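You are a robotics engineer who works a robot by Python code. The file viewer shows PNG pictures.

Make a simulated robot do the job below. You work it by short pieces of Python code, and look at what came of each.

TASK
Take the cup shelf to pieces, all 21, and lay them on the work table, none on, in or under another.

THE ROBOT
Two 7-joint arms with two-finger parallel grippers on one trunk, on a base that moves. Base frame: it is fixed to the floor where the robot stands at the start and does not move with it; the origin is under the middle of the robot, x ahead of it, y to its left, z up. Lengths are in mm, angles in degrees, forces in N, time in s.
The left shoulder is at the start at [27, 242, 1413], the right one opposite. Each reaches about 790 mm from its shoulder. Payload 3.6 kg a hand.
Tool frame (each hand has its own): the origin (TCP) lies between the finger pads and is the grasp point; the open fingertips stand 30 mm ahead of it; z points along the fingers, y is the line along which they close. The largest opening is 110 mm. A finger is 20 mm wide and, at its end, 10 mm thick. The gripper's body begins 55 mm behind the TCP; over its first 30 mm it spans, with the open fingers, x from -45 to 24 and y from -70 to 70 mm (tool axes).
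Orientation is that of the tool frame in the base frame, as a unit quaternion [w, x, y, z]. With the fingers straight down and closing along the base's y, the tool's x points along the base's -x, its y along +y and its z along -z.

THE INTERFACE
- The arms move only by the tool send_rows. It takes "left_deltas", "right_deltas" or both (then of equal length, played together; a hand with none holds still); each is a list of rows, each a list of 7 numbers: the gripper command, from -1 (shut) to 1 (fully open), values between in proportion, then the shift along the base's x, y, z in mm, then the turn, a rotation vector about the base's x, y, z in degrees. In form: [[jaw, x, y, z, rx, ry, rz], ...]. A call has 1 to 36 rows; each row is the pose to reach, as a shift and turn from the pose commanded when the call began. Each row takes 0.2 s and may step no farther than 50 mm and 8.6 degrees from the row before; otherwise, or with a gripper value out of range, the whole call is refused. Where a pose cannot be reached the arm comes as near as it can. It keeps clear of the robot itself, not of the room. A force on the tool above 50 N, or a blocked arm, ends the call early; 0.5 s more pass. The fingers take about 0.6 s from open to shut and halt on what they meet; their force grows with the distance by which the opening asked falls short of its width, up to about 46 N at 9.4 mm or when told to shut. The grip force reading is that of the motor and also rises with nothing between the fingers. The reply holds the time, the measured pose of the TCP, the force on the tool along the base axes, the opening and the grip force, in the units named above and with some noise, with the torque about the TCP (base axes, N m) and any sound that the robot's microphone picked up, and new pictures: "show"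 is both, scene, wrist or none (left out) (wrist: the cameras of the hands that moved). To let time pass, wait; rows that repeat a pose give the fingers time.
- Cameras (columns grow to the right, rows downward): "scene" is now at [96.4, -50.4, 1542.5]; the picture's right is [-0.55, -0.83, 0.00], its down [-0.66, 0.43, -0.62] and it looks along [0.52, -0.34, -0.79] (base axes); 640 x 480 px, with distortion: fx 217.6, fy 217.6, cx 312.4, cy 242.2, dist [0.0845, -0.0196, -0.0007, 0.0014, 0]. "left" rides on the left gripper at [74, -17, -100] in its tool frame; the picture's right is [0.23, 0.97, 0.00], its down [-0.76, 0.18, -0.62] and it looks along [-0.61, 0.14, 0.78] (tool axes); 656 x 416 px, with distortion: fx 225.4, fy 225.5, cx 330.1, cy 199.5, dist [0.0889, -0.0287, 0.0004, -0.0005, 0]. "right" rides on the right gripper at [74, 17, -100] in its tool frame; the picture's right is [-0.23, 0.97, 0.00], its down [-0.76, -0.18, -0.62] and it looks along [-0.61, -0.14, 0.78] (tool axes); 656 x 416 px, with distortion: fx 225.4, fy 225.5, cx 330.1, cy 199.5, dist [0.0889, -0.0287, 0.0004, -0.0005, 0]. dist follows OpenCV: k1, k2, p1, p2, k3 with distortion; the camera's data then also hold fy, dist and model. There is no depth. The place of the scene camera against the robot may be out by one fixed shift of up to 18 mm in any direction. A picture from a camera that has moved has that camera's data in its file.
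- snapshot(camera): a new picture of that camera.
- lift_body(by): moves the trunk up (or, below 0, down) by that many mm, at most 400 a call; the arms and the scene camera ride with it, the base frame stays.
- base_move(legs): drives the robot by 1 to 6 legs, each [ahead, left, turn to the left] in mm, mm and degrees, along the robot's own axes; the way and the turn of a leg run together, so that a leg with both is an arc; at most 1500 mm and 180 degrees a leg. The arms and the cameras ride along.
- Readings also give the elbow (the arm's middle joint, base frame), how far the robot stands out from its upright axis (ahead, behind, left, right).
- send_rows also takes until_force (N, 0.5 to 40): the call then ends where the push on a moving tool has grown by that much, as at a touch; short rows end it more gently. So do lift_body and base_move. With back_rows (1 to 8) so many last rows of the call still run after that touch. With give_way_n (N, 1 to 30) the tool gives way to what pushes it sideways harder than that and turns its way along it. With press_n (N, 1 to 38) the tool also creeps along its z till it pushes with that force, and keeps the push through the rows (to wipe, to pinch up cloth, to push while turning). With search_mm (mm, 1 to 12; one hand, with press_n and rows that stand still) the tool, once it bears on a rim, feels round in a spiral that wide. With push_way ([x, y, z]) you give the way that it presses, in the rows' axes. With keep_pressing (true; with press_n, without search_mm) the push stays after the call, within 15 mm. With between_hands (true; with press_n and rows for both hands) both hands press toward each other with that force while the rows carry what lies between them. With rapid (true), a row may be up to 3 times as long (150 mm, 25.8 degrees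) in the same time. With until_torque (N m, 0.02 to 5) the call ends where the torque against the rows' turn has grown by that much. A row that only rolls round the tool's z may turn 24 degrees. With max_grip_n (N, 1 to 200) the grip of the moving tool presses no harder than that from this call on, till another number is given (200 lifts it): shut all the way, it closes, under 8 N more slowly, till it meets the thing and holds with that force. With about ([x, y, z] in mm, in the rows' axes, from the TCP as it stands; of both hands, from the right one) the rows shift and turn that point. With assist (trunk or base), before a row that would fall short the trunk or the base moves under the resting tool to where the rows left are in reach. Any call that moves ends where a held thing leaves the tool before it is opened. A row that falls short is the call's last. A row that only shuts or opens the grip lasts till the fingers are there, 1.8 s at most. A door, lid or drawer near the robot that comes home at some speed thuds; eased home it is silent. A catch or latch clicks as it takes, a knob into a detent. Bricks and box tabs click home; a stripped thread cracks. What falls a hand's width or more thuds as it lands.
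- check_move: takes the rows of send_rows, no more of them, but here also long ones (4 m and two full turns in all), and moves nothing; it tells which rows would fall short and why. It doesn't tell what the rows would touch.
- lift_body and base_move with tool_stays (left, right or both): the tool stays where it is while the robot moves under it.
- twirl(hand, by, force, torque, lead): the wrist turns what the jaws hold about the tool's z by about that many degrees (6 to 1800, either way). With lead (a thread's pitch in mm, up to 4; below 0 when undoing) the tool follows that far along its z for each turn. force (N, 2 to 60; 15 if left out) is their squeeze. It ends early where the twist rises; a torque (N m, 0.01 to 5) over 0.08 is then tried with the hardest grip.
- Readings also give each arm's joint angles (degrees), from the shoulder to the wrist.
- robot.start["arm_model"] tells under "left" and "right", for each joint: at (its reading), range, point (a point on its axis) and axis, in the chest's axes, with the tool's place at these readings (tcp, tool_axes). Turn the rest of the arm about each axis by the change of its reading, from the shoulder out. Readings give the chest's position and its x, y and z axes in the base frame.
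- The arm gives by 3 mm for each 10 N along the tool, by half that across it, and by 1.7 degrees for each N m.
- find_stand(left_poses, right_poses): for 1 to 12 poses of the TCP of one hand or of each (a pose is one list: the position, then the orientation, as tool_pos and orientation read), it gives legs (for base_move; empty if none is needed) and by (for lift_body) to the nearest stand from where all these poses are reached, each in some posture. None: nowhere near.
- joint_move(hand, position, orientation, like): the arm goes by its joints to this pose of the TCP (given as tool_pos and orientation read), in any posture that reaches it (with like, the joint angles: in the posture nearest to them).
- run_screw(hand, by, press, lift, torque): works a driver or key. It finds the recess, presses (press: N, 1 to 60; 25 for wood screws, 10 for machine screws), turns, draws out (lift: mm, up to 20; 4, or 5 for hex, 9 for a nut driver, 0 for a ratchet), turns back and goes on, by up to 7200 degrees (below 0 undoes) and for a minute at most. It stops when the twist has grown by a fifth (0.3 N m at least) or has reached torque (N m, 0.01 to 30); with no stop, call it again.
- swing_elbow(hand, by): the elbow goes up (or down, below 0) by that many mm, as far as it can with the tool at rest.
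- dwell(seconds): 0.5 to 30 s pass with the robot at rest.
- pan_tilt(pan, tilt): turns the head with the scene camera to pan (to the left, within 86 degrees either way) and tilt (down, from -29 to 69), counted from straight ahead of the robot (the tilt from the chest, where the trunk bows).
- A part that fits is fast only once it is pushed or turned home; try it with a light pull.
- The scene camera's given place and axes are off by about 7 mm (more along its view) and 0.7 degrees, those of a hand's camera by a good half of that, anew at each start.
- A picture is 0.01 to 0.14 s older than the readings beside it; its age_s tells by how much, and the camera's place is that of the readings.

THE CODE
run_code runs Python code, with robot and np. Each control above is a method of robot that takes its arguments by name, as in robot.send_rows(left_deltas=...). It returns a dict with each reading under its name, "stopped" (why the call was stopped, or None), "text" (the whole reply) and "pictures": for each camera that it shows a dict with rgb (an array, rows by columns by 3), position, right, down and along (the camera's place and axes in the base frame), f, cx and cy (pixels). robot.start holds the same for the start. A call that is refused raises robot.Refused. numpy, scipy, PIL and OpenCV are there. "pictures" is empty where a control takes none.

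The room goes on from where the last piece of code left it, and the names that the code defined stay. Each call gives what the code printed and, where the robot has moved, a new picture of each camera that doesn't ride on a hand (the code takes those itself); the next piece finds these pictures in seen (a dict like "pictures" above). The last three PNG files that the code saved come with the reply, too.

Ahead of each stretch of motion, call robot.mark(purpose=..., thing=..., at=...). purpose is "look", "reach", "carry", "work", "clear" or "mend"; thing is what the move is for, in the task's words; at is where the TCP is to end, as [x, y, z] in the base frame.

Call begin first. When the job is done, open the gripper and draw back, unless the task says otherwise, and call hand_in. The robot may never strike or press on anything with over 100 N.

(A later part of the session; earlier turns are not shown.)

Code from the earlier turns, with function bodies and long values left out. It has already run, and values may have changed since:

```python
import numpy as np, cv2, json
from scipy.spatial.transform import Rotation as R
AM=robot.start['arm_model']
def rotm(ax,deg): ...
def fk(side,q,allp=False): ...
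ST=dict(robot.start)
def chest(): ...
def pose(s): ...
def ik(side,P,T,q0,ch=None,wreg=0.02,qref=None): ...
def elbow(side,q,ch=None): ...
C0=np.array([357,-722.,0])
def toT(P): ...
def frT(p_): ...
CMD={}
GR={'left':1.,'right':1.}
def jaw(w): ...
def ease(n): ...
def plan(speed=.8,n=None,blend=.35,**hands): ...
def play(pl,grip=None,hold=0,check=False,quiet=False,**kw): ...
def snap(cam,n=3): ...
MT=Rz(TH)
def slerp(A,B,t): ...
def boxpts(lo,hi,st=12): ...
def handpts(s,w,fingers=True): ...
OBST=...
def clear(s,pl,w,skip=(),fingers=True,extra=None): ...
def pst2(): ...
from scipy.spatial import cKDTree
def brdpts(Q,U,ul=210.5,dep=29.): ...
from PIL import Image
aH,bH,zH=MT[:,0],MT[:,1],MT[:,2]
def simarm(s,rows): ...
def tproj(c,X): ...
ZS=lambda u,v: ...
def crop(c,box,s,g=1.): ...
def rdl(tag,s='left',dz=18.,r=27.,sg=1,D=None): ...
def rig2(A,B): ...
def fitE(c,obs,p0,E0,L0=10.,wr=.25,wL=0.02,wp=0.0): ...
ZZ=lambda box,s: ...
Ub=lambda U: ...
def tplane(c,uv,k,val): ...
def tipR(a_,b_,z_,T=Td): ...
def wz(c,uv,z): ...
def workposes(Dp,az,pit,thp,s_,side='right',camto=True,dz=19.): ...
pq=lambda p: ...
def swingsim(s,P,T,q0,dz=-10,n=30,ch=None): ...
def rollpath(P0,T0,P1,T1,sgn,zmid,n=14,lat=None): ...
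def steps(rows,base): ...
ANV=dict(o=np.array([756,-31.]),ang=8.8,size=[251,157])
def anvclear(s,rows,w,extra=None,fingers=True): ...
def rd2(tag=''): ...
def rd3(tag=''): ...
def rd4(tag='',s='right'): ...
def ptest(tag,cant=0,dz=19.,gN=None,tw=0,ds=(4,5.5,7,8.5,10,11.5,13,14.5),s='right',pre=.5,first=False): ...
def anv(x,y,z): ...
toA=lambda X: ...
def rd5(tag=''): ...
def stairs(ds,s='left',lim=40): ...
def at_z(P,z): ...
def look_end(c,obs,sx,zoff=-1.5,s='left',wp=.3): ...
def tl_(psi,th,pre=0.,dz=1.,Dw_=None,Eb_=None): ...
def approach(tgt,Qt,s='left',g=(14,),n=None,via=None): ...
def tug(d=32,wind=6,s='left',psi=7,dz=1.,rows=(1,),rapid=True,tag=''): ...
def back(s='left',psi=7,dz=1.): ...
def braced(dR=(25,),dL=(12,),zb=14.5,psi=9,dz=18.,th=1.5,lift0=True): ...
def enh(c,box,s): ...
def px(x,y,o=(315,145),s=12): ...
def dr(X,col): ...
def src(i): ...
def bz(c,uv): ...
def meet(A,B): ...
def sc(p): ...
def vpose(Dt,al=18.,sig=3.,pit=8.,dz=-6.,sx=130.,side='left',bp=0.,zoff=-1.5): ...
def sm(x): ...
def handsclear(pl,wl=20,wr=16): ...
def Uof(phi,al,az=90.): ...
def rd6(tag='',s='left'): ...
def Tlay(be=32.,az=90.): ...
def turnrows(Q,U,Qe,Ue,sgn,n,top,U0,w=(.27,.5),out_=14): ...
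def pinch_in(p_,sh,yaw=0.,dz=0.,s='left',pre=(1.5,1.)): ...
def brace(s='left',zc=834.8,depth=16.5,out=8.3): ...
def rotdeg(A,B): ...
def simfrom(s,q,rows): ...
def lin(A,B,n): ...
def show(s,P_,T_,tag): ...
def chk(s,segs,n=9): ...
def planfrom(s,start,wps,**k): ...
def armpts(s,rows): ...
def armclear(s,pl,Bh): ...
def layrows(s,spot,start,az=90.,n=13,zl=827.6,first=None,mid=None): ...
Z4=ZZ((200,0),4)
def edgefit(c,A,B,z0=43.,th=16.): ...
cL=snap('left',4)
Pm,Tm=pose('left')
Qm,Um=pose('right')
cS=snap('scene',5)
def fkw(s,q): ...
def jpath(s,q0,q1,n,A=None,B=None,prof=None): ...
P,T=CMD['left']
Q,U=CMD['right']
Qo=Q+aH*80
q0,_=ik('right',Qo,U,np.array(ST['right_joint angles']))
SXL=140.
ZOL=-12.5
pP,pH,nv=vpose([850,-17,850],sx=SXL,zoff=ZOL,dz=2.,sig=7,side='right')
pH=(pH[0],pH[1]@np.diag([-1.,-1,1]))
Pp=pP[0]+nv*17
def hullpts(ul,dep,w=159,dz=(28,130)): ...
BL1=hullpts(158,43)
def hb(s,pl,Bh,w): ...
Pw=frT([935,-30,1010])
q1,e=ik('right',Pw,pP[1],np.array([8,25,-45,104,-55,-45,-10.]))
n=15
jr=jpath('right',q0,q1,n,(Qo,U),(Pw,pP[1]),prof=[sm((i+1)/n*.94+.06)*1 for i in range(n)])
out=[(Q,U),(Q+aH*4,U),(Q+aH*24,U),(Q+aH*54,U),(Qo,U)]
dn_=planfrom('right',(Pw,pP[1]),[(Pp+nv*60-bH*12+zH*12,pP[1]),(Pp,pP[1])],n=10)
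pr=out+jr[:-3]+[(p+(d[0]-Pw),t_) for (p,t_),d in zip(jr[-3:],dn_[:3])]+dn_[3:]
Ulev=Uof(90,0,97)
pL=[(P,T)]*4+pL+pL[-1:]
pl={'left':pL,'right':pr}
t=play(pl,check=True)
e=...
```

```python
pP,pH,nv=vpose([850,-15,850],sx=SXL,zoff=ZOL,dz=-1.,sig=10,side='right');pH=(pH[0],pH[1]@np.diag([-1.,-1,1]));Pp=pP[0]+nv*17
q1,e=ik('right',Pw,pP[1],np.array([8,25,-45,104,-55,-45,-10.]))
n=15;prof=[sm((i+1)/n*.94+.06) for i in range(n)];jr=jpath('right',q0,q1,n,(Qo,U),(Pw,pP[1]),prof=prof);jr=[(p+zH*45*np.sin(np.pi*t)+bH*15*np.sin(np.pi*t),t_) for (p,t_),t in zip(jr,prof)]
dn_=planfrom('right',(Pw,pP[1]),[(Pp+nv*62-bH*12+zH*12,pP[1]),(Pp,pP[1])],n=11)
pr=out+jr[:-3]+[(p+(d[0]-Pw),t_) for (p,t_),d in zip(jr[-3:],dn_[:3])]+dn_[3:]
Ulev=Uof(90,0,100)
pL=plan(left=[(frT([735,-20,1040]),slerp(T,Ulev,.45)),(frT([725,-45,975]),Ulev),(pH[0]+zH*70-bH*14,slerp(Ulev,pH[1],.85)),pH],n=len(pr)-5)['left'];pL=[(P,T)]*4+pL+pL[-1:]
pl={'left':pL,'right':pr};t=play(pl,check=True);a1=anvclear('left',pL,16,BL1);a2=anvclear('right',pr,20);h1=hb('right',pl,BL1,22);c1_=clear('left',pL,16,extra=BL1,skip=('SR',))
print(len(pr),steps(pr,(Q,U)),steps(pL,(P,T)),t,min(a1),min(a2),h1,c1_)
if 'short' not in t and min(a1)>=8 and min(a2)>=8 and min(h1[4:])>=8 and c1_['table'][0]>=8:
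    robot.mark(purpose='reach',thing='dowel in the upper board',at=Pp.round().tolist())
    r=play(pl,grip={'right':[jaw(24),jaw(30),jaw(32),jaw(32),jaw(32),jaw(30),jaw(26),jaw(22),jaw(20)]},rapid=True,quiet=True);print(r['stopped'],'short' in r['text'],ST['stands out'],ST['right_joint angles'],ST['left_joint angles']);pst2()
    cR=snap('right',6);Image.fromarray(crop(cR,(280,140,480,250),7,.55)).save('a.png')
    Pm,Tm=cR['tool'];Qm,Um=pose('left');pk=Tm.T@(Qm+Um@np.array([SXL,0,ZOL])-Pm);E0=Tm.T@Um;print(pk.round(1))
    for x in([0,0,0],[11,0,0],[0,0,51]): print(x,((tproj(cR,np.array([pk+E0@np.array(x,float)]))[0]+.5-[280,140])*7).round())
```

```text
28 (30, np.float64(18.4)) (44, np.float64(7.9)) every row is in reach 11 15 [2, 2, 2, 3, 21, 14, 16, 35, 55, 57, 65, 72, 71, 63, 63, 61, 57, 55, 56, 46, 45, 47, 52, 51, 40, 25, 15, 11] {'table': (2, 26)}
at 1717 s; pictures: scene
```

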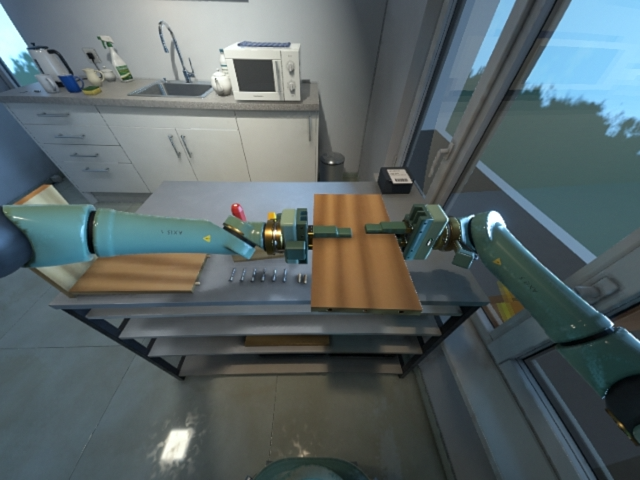

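```python
OBST['table']=([0,2,779],[1180,632,801]);OBST['shelves']=([0,11,300],[1180,632,779])
pP,pH,nv=vpose([850,-16,850],sx=SXL,zoff=ZOL,dz=-3.,sig=10,side='right',bp=2.);pH=(pH[0],pH[1]@np.diag([-1.,-1,1]));Pp=pP[0]+nv*17
dn_=planfrom('right',(Pw,pP[1]),[(Pp+nv*62-bH*12+zH*12,pP[1]),(Pp,pP[1])],n=11)
pr=out+jr[:-3]+[(p+(d[0]-Pw),t_) for (p,t_),d in zip(jr[-3:],dn_[:3])]+dn_[3:]
pL=plan(left=[(frT([735,-20,1040]),slerp(T,Ulev,.45)),(frT([725,-45,975]),Ulev),(pH[0]+zH*70-bH*14,slerp(Ulev,pH[1],.85)),pH],n=len(pr)-5)['left'];pL=[(P,T)]*4+pL+pL[-1:]
pl={'left':pL,'right':pr};t=play(pl,check=True);a1=anvclear('left',pL,16,BL1);a2=anvclear('right',pr,20);h1=hb('right',pl,BL1,22);c1_=clear('left',pL,16,extra=BL1,skip=('SR',))
print(len(pr),t,min(a1),min(a2),min(h1[4:]),c1_)
if 'short' not in t and min(a1)>=8 and min(a2)>=8 and min(h1[4:])>=8 and min(v[0] for v in c1_.values())>=7:
    robot.mark(purpose='reach',thing='dowel in the upper board',at=Pp.round().tolist())
    r=play(pl,grip={'right':[jaw(24),jaw(30),jaw(32),jaw(32),jaw(32),jaw(30),jaw(26),jaw(22),jaw(20)]},rapid=True,quiet=True);print(r['stopped'],'short' in r['text'],ST['stands out'],ST['right_joint angles'],ST['left_joint angles']);pst2()
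    cR=snap('right',6);Image.fromarray(crop(cR,(280,140,480,250),7,.55)).save('a.png')
    Pm,Tm=cR['tool'];Qm,Um=pose('left');pk=Tm.T@(Qm+Um@np.array([SXL,0,ZOL])-Pm);E0=Tm.T@Um;print(pk.round(1))
    for x in([0,0,0],[11,0,0],[0,0,51]): print(x,((tproj(cR,np.array([pk+E0@np.array(x,float)]))[0]+.5-[280,140])*7).round())
```

```text
28 every row is in reach 14 15 10 {'table': (9, 27), 'shelves': (17, 27)}
None False [508.0, 325.0, 310.0, 452.0] [1.6, 28.8, -35.5, 107.3, -53.5, -36.7, -12.7] [90.1, 3.3, -129.5, 79.5, -94.8, 37.4, -14.8]
L [723.3 -37.7 794.4] cmd [722.8 -38.9 794.9] dR [-0.3  0.5 -0. ] F [ 0.5 -0.1 -0.2] M [ 0.01  0.05 -0.03] w 16.1
R [873.6 -10.6 860.7] cmd [874.9  -8.6 857.9] dR [-0.1  0.  -0.4] F [ 0.1  0.  -0.8] M [ 0.01  0.   -0.01] w 20.4
[-25.6   4.6   0.6]
[0, 0, 0] [476. 574.]
[11, 0, 0] [455. 487.]
[0, 0, 51] [1039.  446.]
at 1724 s; pictures: scene, a.png
```

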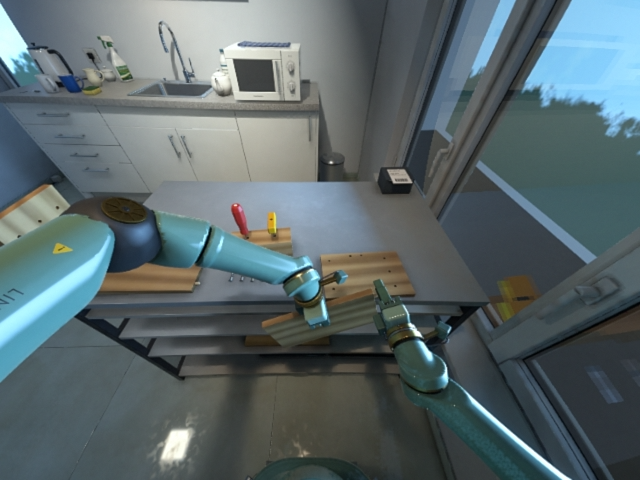

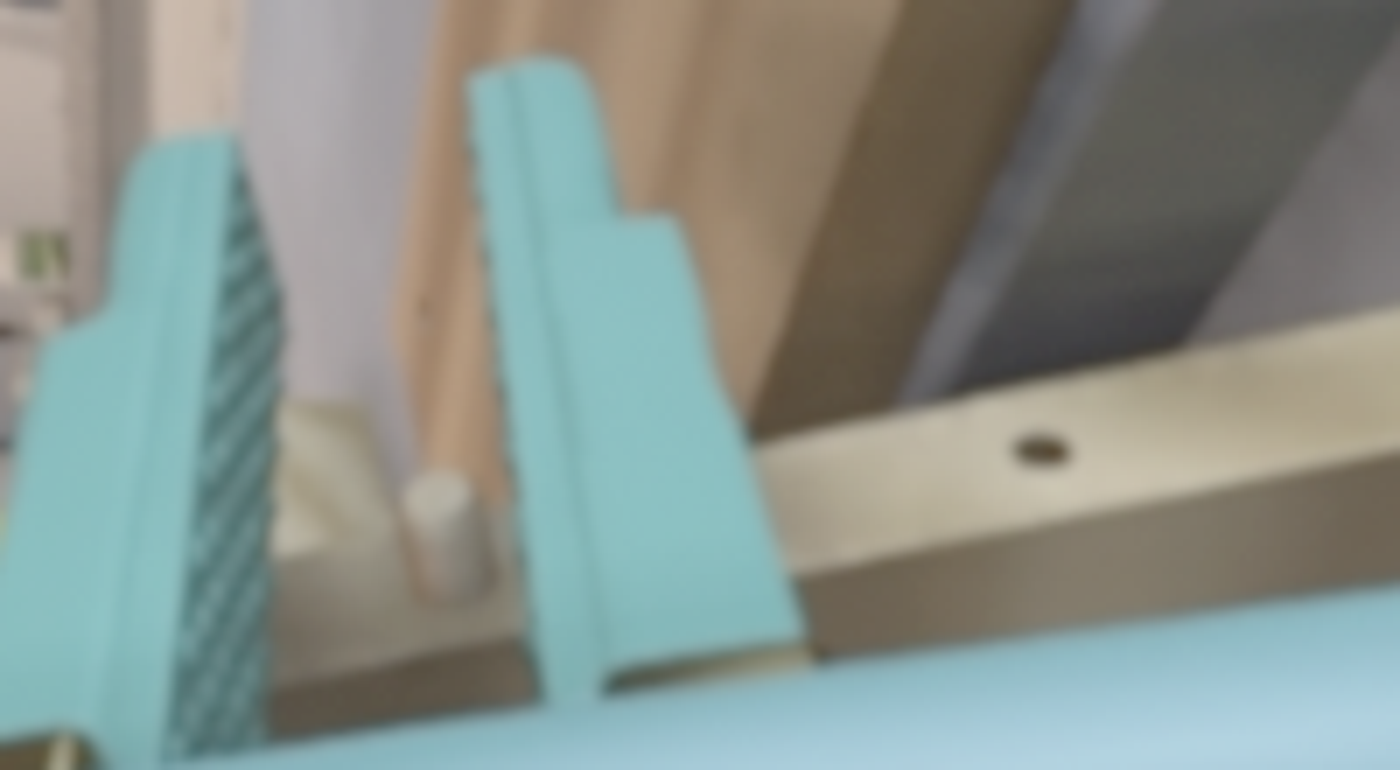

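```python
print([l for l in r['text'].split('\n') if not l.startswith(('chest','head','trunk','robot','stands')) and 'joint' not in l and 'elbow' not in l and 'orient' not in l])
Z7r=ZZ((280,140),7)
obs=[(('tip',0,0,0),Z7r(438,493)),([0,0,0],Z7r(457,575)),([0,0,51],Z7r(1042,451))]
p_,E_,L_=fitE(cR,obs,pk,E0,L0=10,wL=.1,wp=.15,wr=.4)
print([wz(cR,Z7r(*q),817).round(1).tolist() for q in[(900,0),(750,430)]],[wz(cR,Z7r(*q),801).round(1).tolist() for q in[(1075,0),(895,405),(1160,0),(955,392)]],'foot',toT(Pm+Tm@p_).round(1),(Um.T@(Pm+Tm@p_-Qm)).round(1))
cL=snap('left',3);Image.fromarray(crop(cL,(0,0,656,416),2,.7)).save('b.png');Image.fromarray(crop(cR,(0,0,656,416),2,.7)).save('c.png')
```

```text
['clock: 1724.0', 'left_tool_pos: [1044.3, -950.4, 794.4]', 'left_force: [0.5, -0.2, -0.2]', 'left_torque: [0.02, 0.05, -0.03]', 'left_gripper_width: 16.1', 'left_grasp_force: 46.1', 'right_tool_pos: [1196.4, -964.2, 860.7]', 'right_force: [0.1, 0.0, -0.8]', 'right_torque: [0.01, 0.0, -0.01]', 'right_gripper_width: 20.4', 'right_grasp_force: 0.0', 'stops so far: 5, the hardest at 78 N']
p [-22.6   3.4  -2.3] rot [-0.9 -0.   0.1] L 10.1 res [ 0.  -0.   0.2  0.1 -0.2 -0. ]
[[897.9, 7.3, 817.0], [851.8, 1.8, 817.0]] [[897.4, 8.4, 801.0], [852.7, 4.1, 801.0], [903.0, -0.6, 801.0], [861.6, -2.6, 801.0]] foot [853.7 -16.7 850.9] [143.    2.7 -14. ]
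at 1724 s; pictures: b.png, c.png
```

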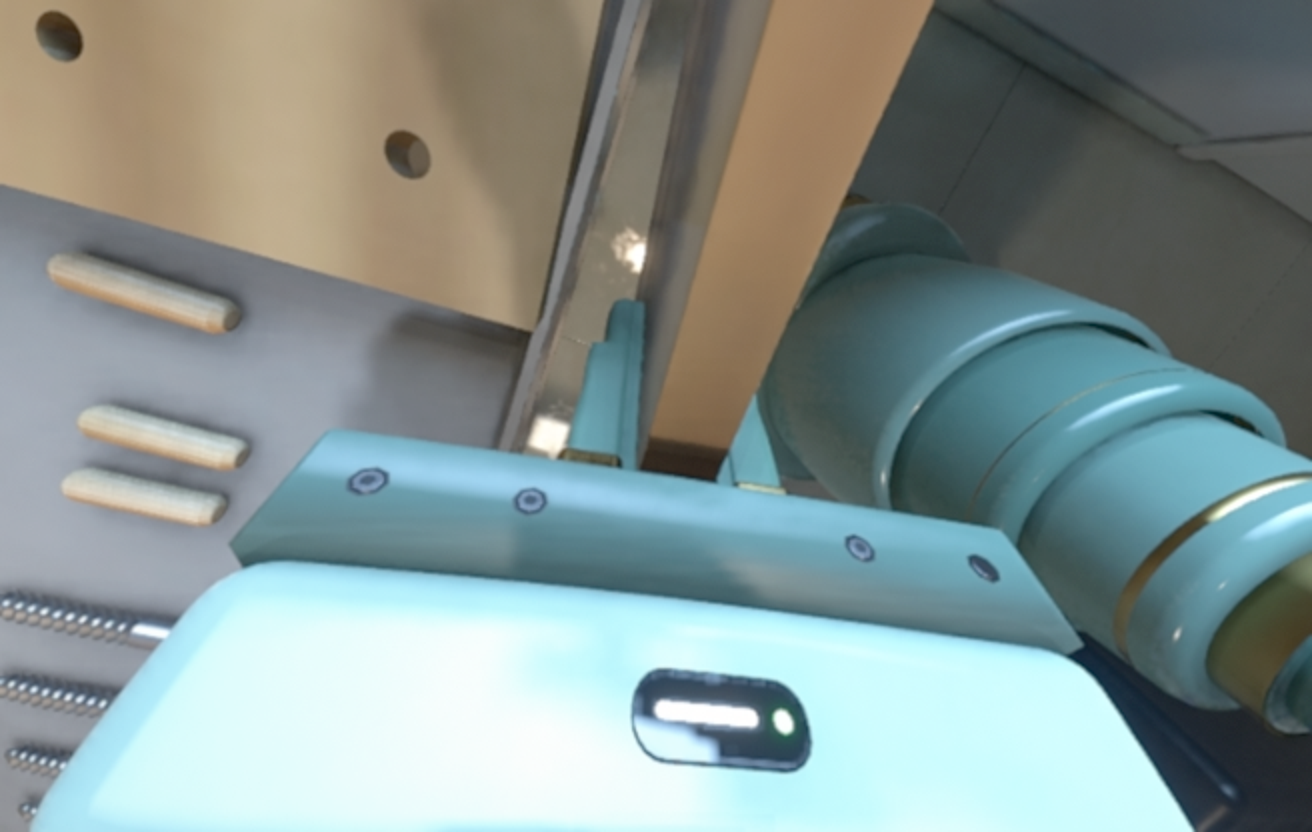

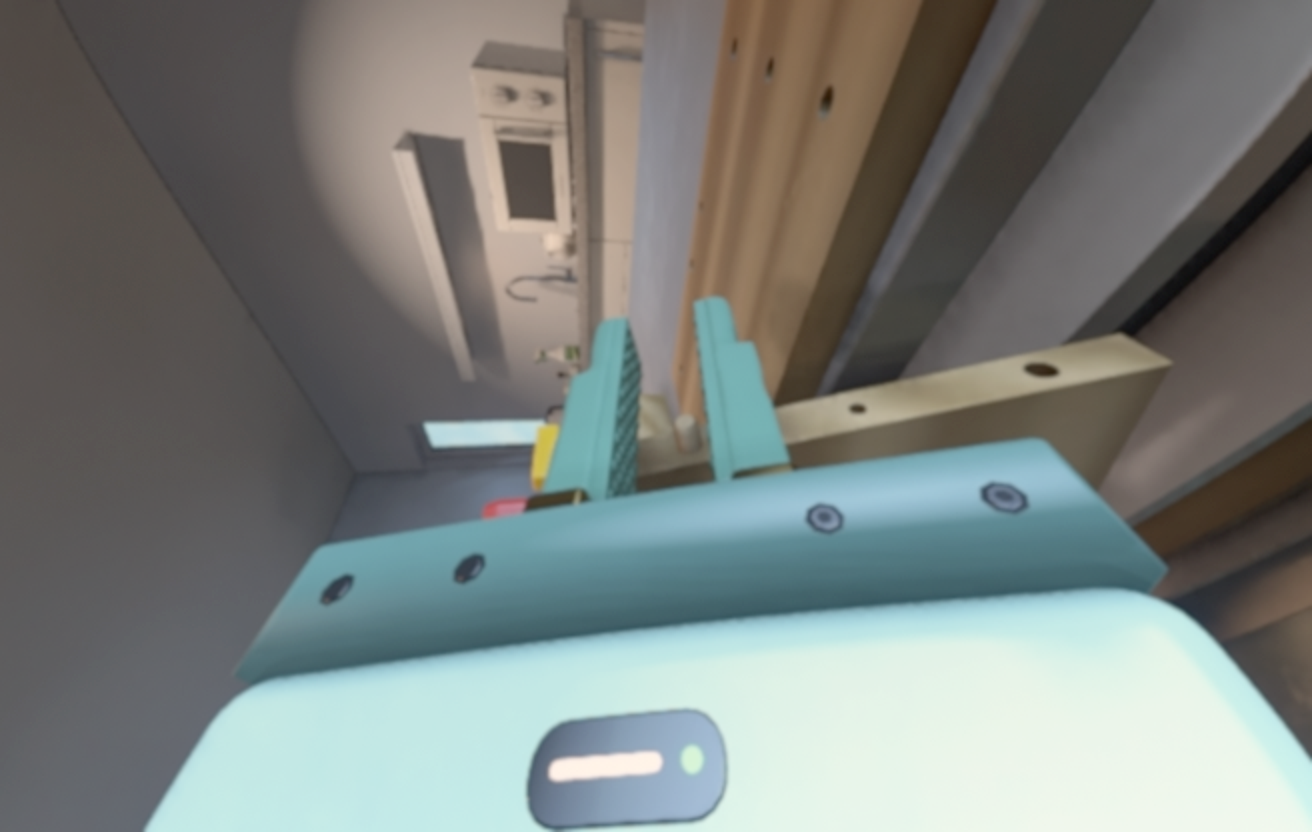

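```python
BIAS={s:np.array(ST[s+'_force']) for s in('left','right')}
robot.mark(purpose='reach',thing='dowel in the upper board',at=(CMD['right'][0]-nv*13).round().tolist())
r=pinch_in(p_,-zH*2,yaw=0,dz=-5.,s='right',pre=(2.5,1.5))
if r and 5.4<ST['right_gripper_width']<6.8:
    robot.mark(purpose='work',thing='dowel in the upper board',at=(CMD['right'][0]-zH*12).round().tolist())
    r=brace('right',depth=13,out=7.5)
c1=snap('right',4);Image.fromarray(crop(c1,(290,130,450,240),8,.6)).save('a.png')
```

```text
shut t 1725.7 |P| 6.7 |H| 6.4 P(n,c,t) [6.8 1.3 0.2] Ptab [6.  1.5 2.5] H(n,c,t) [-6.7  1.3 -0.1] MH [-0.03 -0.1  -0.07] MP [0.03 0.03 0.04] p [862.9  -8.6 852.7] sep 156.5 w 6.5 16.1
None False gap 17.9 Fn 6.8 Hc 0.0
press t 1727.2 |P| 37.2 |H| 14.6 P(n,c,t) [-0.8 37.2 -7.3] Ptab [-11.8  -4.2  35. ] H(n,c,t) [13.2 -3.   4.1] MH [0.1  0.37 0.67] MP [ 0.8  -0.29  0.18] p [864.3 -10.8 833.7] sep 155.9 w 5.7 16.1
at 1727 s; pictures: scene, a.png
```

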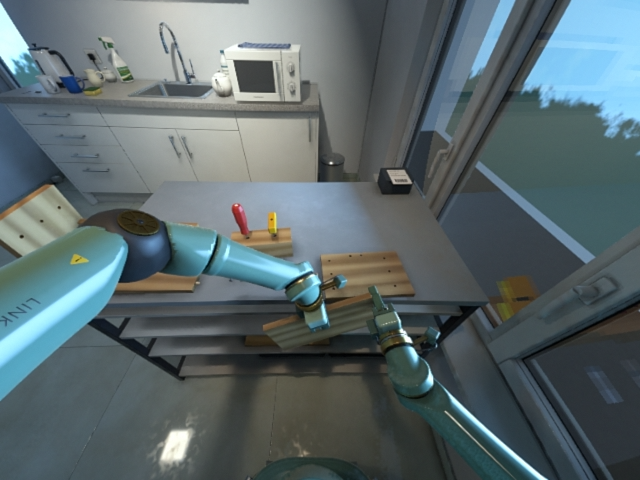

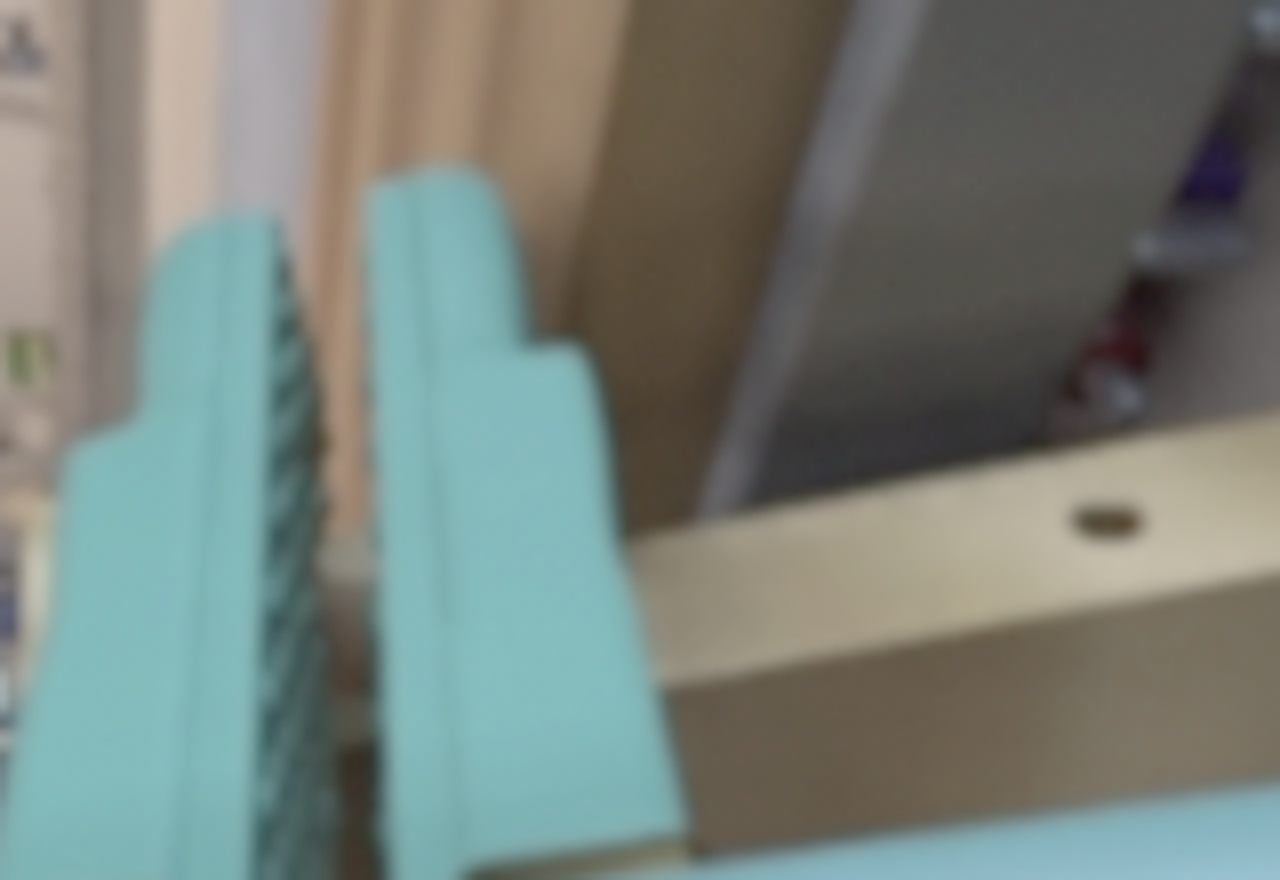

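```python
P,T=CMD['right'];Q,U=CMD['left'];nv=T[:,0].copy();cv=T[:,1]*np.sign(T[2,1]);tv=T[:,2].copy();ev=nv-zH*nv[2];ev/=np.linalg.norm(ev)
r=play({'right':[(P-zH*2.3+ev*1.2-tv*1.3,T)],'left':[(Q-nv*6-cv*6+tv*1.5,U)]},quiet=True);print(r['stopped'],'short' in r['text']);rd6('B','right')
c2=snap('right',4)
Image.fromarray(np.vstack([crop(c,(290,170,450,235),8,.6) for c in(c1,c2)])).save('a.png')
```

```text
None False
B t 1727.8 |P| 39.6 |H| 22.6 P(n,c,t) [-3.6 39.8 -5.5] Ptab [-15.6  -2.6  36.3] H(n,c,t) [21.7 -3.2  2.7] MH [0.01 0.31 0.17] MP [ 1.08 -0.54  0.06] p [864.2 -11.1 833.2] sep 156.3 w 5.7 16.1
at 1728 s; pictures: scene, a.png
```

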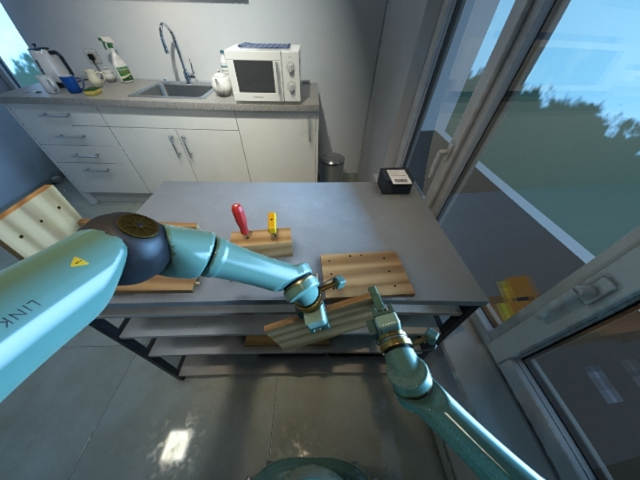

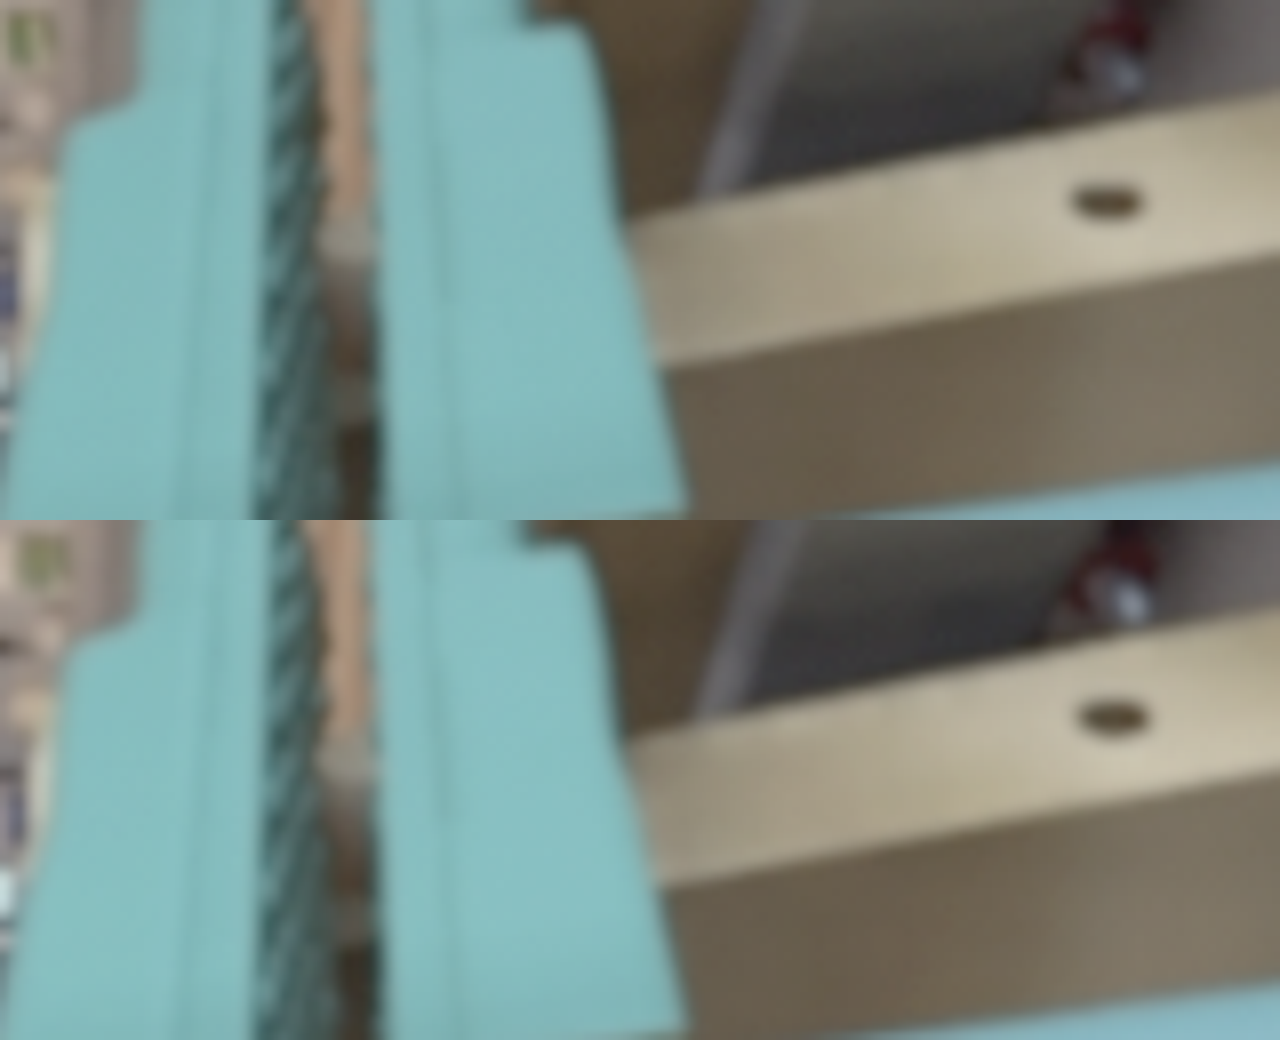

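```python
P,T=CMD['right'];Q,U=CMD['left']
r=play({'right':[(P-zH*2.9+ev*2.2-tv*.8,T)],'left':[(Q-nv*8-cv*7+tv*1.5,U)]},quiet=True);print(r['stopped'],'short' in r['text']);rd6('B2','right')
c3=snap('right',4)
Image.fromarray(np.vstack([crop(c,(290,170,450,235),8,.6) for c in(c2,c3)])).save('a.png')
```

```text
None False
B2 t 1728.4 |P| 45.4 |H| 39.2 P(n,c,t) [-10.7  44.8  -2.3] Ptab [-24.2  -0.2  38.4] H(n,c,t) [38.7  1.5  1.1] MH [-0.02  0.26 -0.14] MP [ 1.44 -0.91  0.02] p [864.  -11.4 832. ] sep 155.0 w 5.8 16.1
at 1728 s; pictures: scene, a.png
```

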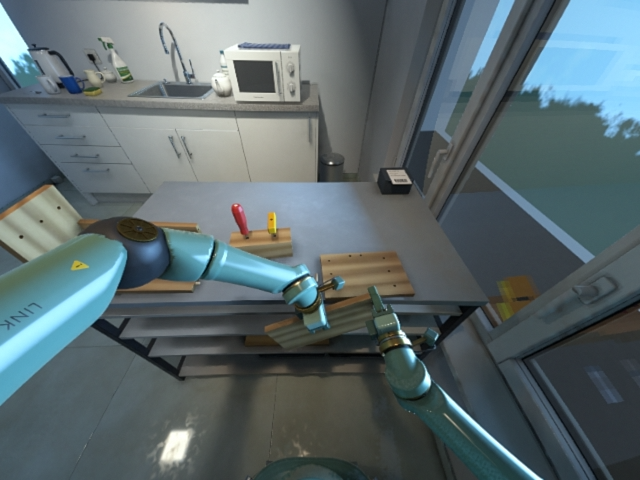

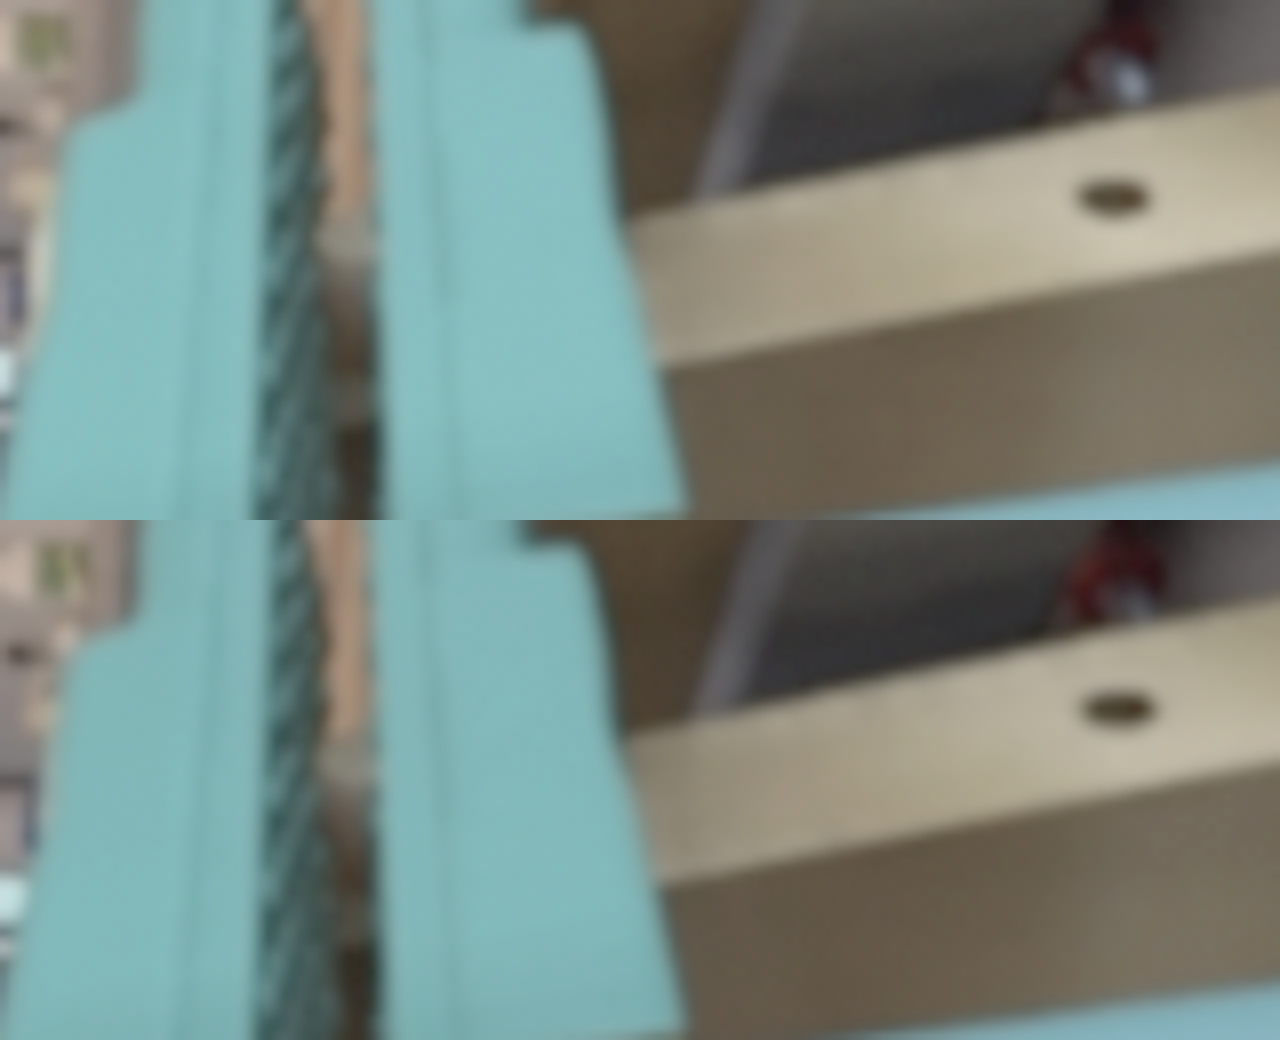

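```python
P,T=CMD['right'];Q,U=CMD['left']
r=play({'right':[(P-zH*.4,T),(P+zH*2.2-ev*.5,T)],'left':[(Q-nv*3.6-cv*2,U),(Q-nv*5.2-cv*1.5,U)]},quiet=True);print(r['stopped'],'short' in r['text']);rd6('C','right')
c4=snap('right',4)
Image.fromarray(np.vstack([crop(c,(290,170,450,235),8,.6) for c in(c3,c4)])).save('a.png')
```

```text
None False
C t 1729.2 |P| 39.0 |H| 2.8 P(n,c,t) [ 0.2 39.5 -5.1] Ptab [-11.9  -1.6  37.1] H(n,c,t) [-2.6  1.6 -1.1] MH [0.37 0.12 0.11] MP [1.16 0.03 0.32] p [864.6 -10.5 832.5] sep 182.2 w 5.9 16.1
at 1729 s; pictures: scene, a.png
```

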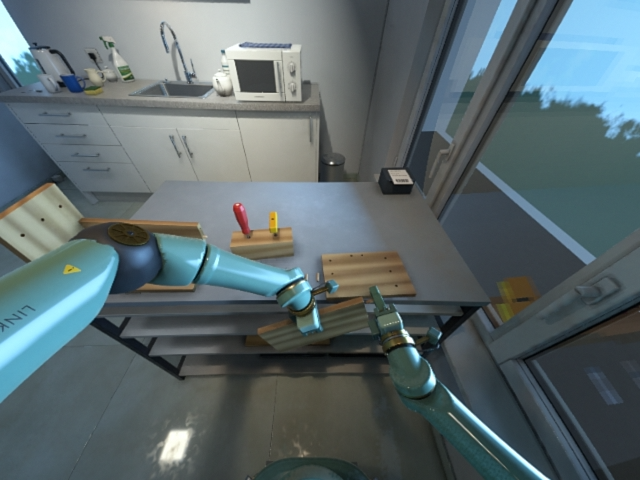

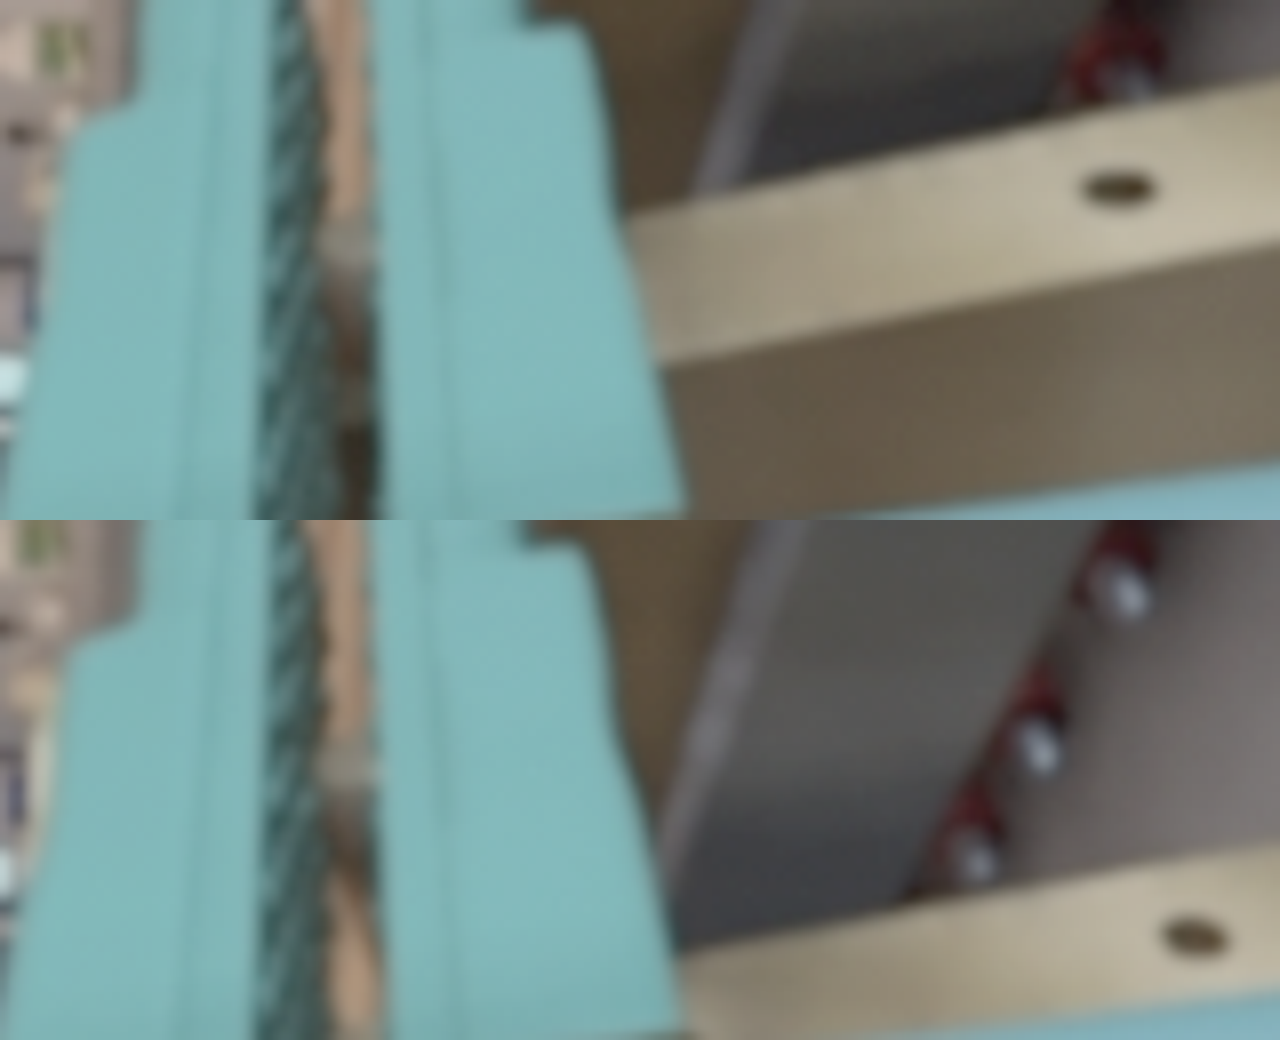

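```python
pst2();print(ST['left_joint angles'],ST['right_joint angles'])
P,T=CMD['right'];Q,U=CMD['left'];BL1=hullpts(156,43)[:-8]
pr,gR=layrows('right',(1078,80),(P,T),n=17,zl=828.,first=P+zH*44-ev*2)
Uflat=Uof(0,0,90);QW=frT([640,-55,915])
pL=plan(left=[(Q+zH*70-bH*6+aH*10,slerp(U,Uof(90,0,100),.3)),(frT([690,-85,915]),Uof(78,0,97)),(frT([660,-70,935]),Uof(40,0,92)),(QW,Uflat)],n=len(pr))['left']
pl={'left':pL,'right':pr};t=play(pl,check=True)
print(len(pr),steps(pr,(P,T)),steps(pL,(Q,U)),t)
print('anv',anvclear('left',pL,16,BL1),anvclear('right',pr,8));print([min([v[0] for v in clear('left',[x],16,extra=BL1,skip=('SR',)).values()]+[40]) for x in pL],clear('right',pr,12,skip=('SR',)))
print(hb('right',pl,BL1,10),handsclear(pl,16,10))
for q,e,el in simarm('right',pr)[4::6]: print(q.round(),np.round(e,1),el.round())
for q,e,el in simarm('left',pL)[4::6]: print(q.round(),np.round(e,1),el.round())
```

```text
L [700.2 -39.8 757. ] cmd [706.1 -40.8 753.8] dR [0.4 0.4 0.4] F [-2.3 -1.5  0.6] M [0.29 0.17 0.21] w 16.1
R [864.6 -10.5 832.5] cmd [872.2  -8.9 814.1] dR [2.9 1.2 0.7] F [-11.9  -1.6  37.1] M [1.03 0.51 0.34] w 5.9
[83.7, 5.6, -128.3, 75.9, -100.1, 36.5, -15.8] [1.7, 25.3, -35.6, 98.8, -73.6, -32.9, 4.3]
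23 (26, np.float64(5.9)) (33, np.float64(5.9)) left hand would fall short: row 16, 17, 18, 19, 20, 21, 22, 23 (row 16: joint 2, 3, 5 at its end (1 is at the shoulder); short by 7.0 mm and 7.0 degrees; another posture of the arm reaches the last pose; with assist the robot looks for a place from which the rows are in reach)
anv [15, 16, 18, 20, 27, 35, 38, 33, 23, 13, 15, 17, 26, 35, 43, 51, 59, 67, 75, 81, 86, 89, 90] [-7, -3, 17, 20, 22, 24, 25, 27, 29, 31, 39, 45, 47, 52, 44, 36, 33, 33, 33, 33, 33, 36, 45]
[-1, 11, 13, 16, 22, 29, 33, 31, 25, 25, 27, 33, 40, 40, 40, 40, 40, 40, 40, 40, 40, 40, 40] {'table': (-4, 0), 'shelves': (18, 0)}
[27, 25, 24, 29, 16, 33, 52, 74, 94, 113, 133, 154, 176, 199, 218, 223, 226, 229, 231, 233, 235, 236, 236] [82, 77, 70, 72, 85, 108, 131, 151, 169, 185, 198, 213, 233, 256, 274, 281, 284, 286, 288, 290, 292, 293, 292]
[  9.  40. -41. 109. -36. -41. -28.] 0.0 [1117. -393.  967.]
[ 32.  60. -58. 106.  -5. -41. -62.] 0.0 [1188. -336. 1061.]
[ 42.  59. -69.  88.  -2. -31. -84.] 0.0 [1184. -309. 1072.]
[ 43.  61. -70.  92.   2. -34. -85.] 0.0 [1192. -314. 1084.]
[  99.    3. -129.   90. -103.   48.   -5.] 0.0 [ 457. -111. 1209.]
[ 120.   -8. -136.  117. -141.   69.   34.] 0.0 [ 510. -134. 1315.]
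[ 118.  -22. -146.  118. -163.   98.   44.] 31.9 [ 582. -152. 1294.]
[ 114.  -22. -146.  113. -163.  107.   39.] 88.9 [ 582. -148. 1279.]
at 1729 s; pictures: scene
```

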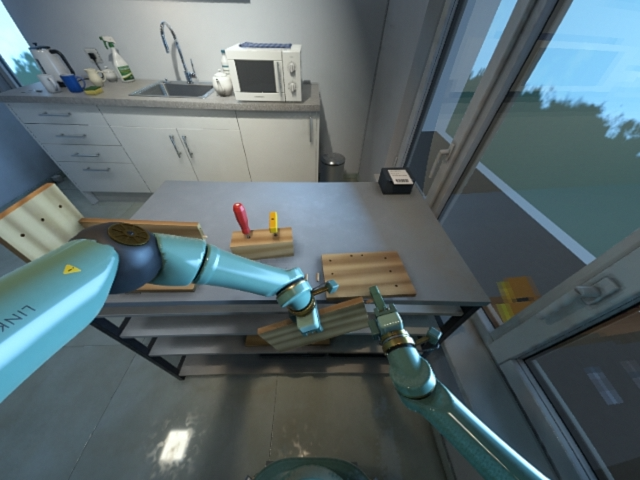

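```python
import inspect
cs=snap('scene');cl=snap('left');cr=snap('right')
Image.fromarray(crop(cs,(0,0,640,480),2)).save('s.png');Image.fromarray(crop(cl,(0,0,656,416),2)).save('l.png');Image.fromarray(crop(cr,(0,0,656,416),2)).save('r.png')
print({k:v for k,v in ST.items()})
print(OBST,ANV,BL1.min(0),BL1.max(0))
print(AM['left']['range'],AM['right']['range'])
for s in('left','right'):print(s,toT(CMD[s][0]),(MT.T@CMD[s][1]).round(2),GR[s])
```

```text
102, 117],
        [ 54, 104, 118]],

       [[160, 162, 154],
        [160, 163, 154],
        [161, 165, 156],
        ...,
        [ 54, 102, 118],
        [ 54, 102, 117],
        [ 54, 103, 117]]], shape=(480, 640, 3), dtype=uint8), 'cam': 'scene'}, 'right': {'position': array([  66.5, -563.9, 1268.5]), 'right': array([0.23, 0.97, 0.  ]), 'down': array([ 0.76, -0.18,  0.62]), 'along': array([ 0.6 , -0.14, -0.78]), 'f': 225.4, 'cx': 330.1, 'cy': 199.5, 'fy': 225.5, 'dist': array([ 0.09, -0.03,  0.  , -0.  ,  0.  ]), 'model': 'radial', 'age_s': 0.101, 'rgb': array([[[ 11,  12,  13],
        [ 11,  10,  12],
        [ 12,  11,  12],
        ...,
        [142, 121,  95],
        [141, 120,  94],
        [140, 121,  94]],

       [[ 11,  12,  13],
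        [ 10,  10,  12],
        [ 11,  11,  13],
        ...,
        [143, 122,  96],
        [142, 122,  95],
        [143, 122,  96]],

       [[ 10,  10,  12],
        [ 10,  11,  13],
        [ 11,  11,  13],
        ...,
        [143, 122,  97],
        [143, 122,  96],
        [144, 123,  97]],

       ...,

       [[ 57,  51,  50],
        [ 59,  53,  51],
        [ 58,  53,  50],
        ...,
        [ 79,  86,  75],
        [ 78,  85,  75],
        [ 77,  85,  75]],

       [[ 57,  52,  50],
        [ 57,  52,  50],
        [ 58,  52,  50],
        ...,
        [ 79,  85,  74],
        [ 79,  86,  75],
        [ 78,  86,  75]],

       [[ 58,  52,  50],
        [ 58,  53,  50],
        [ 59,  54,  52],
        ...,
        [ 78,  85,  74],
        [ 79,  86,  75],
        [ 80,  86,  76]]], shape=(416, 656, 3), dtype=uint8), 'cam': 'right'}, 'left': {'position': array([ 400.3,  337.8, 1374.4]), 'right': array([-0.23,  0.97, -0.  ]), 'down': array([0.76, 0.18, 0.62]), 'along': array([ 0.61,  0.14, -0.78]), 'f': 225.4, 'cx': 330.1, 'cy': 199.5, 'fy': 225.5, 'dist': array([ 0.09, -0.03,  0.  , -0.  ,  0.  ]), 'model': 'radial', 'age_s': 0.095, 'rgb': array([[[ 53,  53,  53],
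        [ 53,  54,  53],
        [ 55,  56,  54],
        ...,
        [ 86,  86,  84],
        [ 86,  86,  84],
        [ 88,  89,  87]],

       [[ 53,  53,  52],
        [ 54,  54,  53],
        [ 56,  55,  54],
        ...,
        [ 88,  87,  85],
        [ 88,  88,  86],
        [ 90,  90,  88]],

       [[ 54,  53,  52],
        [ 55,  55,  53],
        [ 55,  55,  53],
        ...,
        [ 90,  89,  87],
        [ 91,  90,  88],
        [ 92,  92,  89]],

       ...,

       [[135, 199, 232],
        [135, 198, 231],
        [137, 200, 234],
        ...,
        [208, 206, 200],
        [209, 206, 200],
        [209, 207, 200]],

       [[136, 200, 233],
        [136, 199, 232],
        [137, 200, 233],
        ...,
        [208, 206, 200],
        [208, 205, 199],
        [208, 206, 200]],

       [[137, 200, 234],
        [138, 201, 234],
        [138, 200, 233],
        ...,
        [208, 206, 199],
        [208, 206, 199],
        [207, 204, 199]]], shape=(416, 656, 3), dtype=uint8), 'cam': 'left', 'tool': (array([ 471.3,  355.7, 1274.4]), array([[-1.,  0.,  0.],
       [ 0.,  1.,  0.],
       [ 0.,  0., -1.]]))}}, 'arm_model': {'left': {'at': [86.44, 56.94, -74.18, 91.28, 133.03, -127.47, 79.15], 'range': [[-66.0, 170.0], [-23.0, 147.0], [-147.0, 147.0], [2.0, 144.0], [-164.0, 164.0], [-164.0, 164.0], [-172.0, 172.0]], 'point': [[19.5, 173.7, 0.2], [19.5, 241.7, 0.2], [70.4, 320.2, -2.9], [213.3, 487.9, -3.8], [304.3, 462.0, 15.9], [462.8, 355.6, 59.6], [463.9, 355.5, 4.6]], 'axis': [[0.0, -1.0, 0.0], [0.0617, 0.0, 0.9981], [-0.5444, -0.8381, 0.0337], [0.1687, -0.1488, -0.9744], [-0.8094, 0.5433, -0.2231], [-0.8606, -0.1634, 0.4823], [-0.0209, 0.0002, 0.9998]], 'slides': [False, False, False, False, False, False, False], 'tcp': [466.8, 355.5, -130.3], 'tool_axes':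 [[-0.9998, -0.0006, -0.0209], [-0.0005, 1.0, -0.0003], [0.0209, -0.0002, -0.9998]]}, 'right': {'at': [70.08, 14.12, 92.14, 117.86, 61.29, 127.78, 3.87], 'range': [[-66.0, 170.0], [-23.0, 147.0], [-147.0, 147.0], [2.0, 144.0], [-164.0, 164.0], [-164.0, 164.0], [-172.0, 172.0]], 'point': [[19.5, -173.7, 0.3], [19.5, -241.7, 0.3], [104.8, -264.5, -30.6], [296.9, -346.0, -101.3], [258.2, -434.0, -91.1], [132.8, -579.5, -52.6], [134.0, -579.5, -107.6]], 'axis': [[0.0, -1.0, 0.0], [-0.3403, 0.0, -0.9403], [0.9119, -0.2439, -0.33], [-0.3315, 0.0362, -0.9428], [-0.64, -0.7429, 0.1965], [0.0685, -0.8641, -0.4986], [0.0204, -0.0004, -0.9998]], 'slides': [False, False, False, False, False, False, False], 'tcp': [136.7, -579.5, -242.6], 'tool_axes': [[-0.9998, 0.0001, -0.0204], [0.0001, 1.0, -0.0004], [0.0204, -0.0004, -0.9998]]}}, "left joints allow a turn about the tool's z of": [150.0, -230.0], "right joints allow a turn about the tool's z of": [360.0, -240.0], 'left_mean force': [-5.31, 0.32, -1.18], 'right_mean force': [5.12, -0.23, 1.89], 'turned': -860.0, 'stopped in row 8 (right hand)': "the force on the tool changed by as much as was asked; the commanded pose now lies on the row's line, as far along as the tool got", 'stopped in row 5 (right hand)': "the force on the tool changed by as much as was asked; the commanded pose now lies on the row's line, as far along as the tool got", 'stopped in row 7 (left hand)': "the force on the tool changed by as much as was asked; the commanded pose now lies on the row's line, as far along as the tool got", 'left_still pressing with': 37, 'stops so far': '5, the hardest at 78 N', 'stopped in row 2 (right hand)': 'the force on the tool passed its limit at 53 N (the readings are from after the stop); the commanded pose is now the measured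 one', 'stopped in row 6 (left hand)': "the force on the tool changed by as much as was asked; the commanded pose now lies on the row's line, as far along as the tool got", 'stopped in row 3 (right hand)': "the force on the tool changed by as much as was asked; the commanded pose now lies on the row's line, as far along as the tool got", 'stopped in row 6 (right hand)': "the force on the tool changed by as much as was asked; the commanded pose now lies on the row's line, as far along as the tool got", 'stopped in row 3 (left hand)': 'the held thing left the tool; the commanded pose is now the measured one', 'stopped in row 5 (left hand)': "the force on the tool changed by as much as was asked; the commanded pose now lies on the row's line, as far along as the tool got", 'taken': '', 'stopped in row 1 (left hand)': 'the force on the tool passed its limit at 50 N (the readings are from after the stop); the commanded pose is now the measured one', 'stopped in row 1 (right hand)': 'the held thing left the tool; the commanded pose is now the measured one', 'stopped in row 4 (left hand)': "the force on the tool changed by as much as was asked; the commanded pose now lies on the row's line, as far along as the tool got", 'left hand out of reach, approached as far as the arm can': "row 1 (row 1: the arm would meet the robot's body; short by 3.0 mm and 0.0 degrees)"}
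{'table': ([0, 2, 779], [1180, 632, 801]), 'block': ([425, 156, 801], [634, 240, 866]), 'driver': ([470, 164, 866], [504, 198, 995]), 'key': ([560, 150, 866], [590, 232, 935]), 'screws': ([440, 40, 801], [620, 102, 812]), 'board2': ([60, 15, 801], [385, 200, 835]), 'SR': ([735, -30, 801], [1004, 160, 817]), 'SL': ([40, 15, 801], [80, 185, 1055]), 'rail': ([60, 160, 860], [385, 200, 950]), 'dowel1': ([650, 52, 801], [712, 92, 809]), 'wall': ([1270, -900, 0], [1400, 900, 2000]), 'shelves': ([0, 11, 300], [1180, 632, 779])} {'o': array([741.,   1.]), 'ang': 2.5, 'size': [251, 157]} [-156.   -8.  -43.] [142.   8. 116.]
[[-66.0, 170.0], [-23.0, 147.0], [-147.0, 147.0], [2.0, 144.0], [-164.0, 164.0], [-164.0, 164.0], [-172.0, 172.0]] [[-66.0, 170.0], [-23.0, 147.0], [-147.0, 147.0], [2.0, 144.0], [-164.0, 164.0], [-164.0, 164.0], [-172.0, 172.0]]
left [706.1  -40.85 753.81] [[ 0.94  0.16  0.31]
 [ 0.17 -0.99  0.02]
 [ 0.31  0.03 -0.95]] -1.0
right [872.2   -8.89 814.12] [[ 0.94  0.33 -0.13]
 [ 0.17 -0.08  0.98]
 [ 0.31 -0.94 -0.13]] -1.0
at 1729 s; pictures: s.png, l.png, r.png
```

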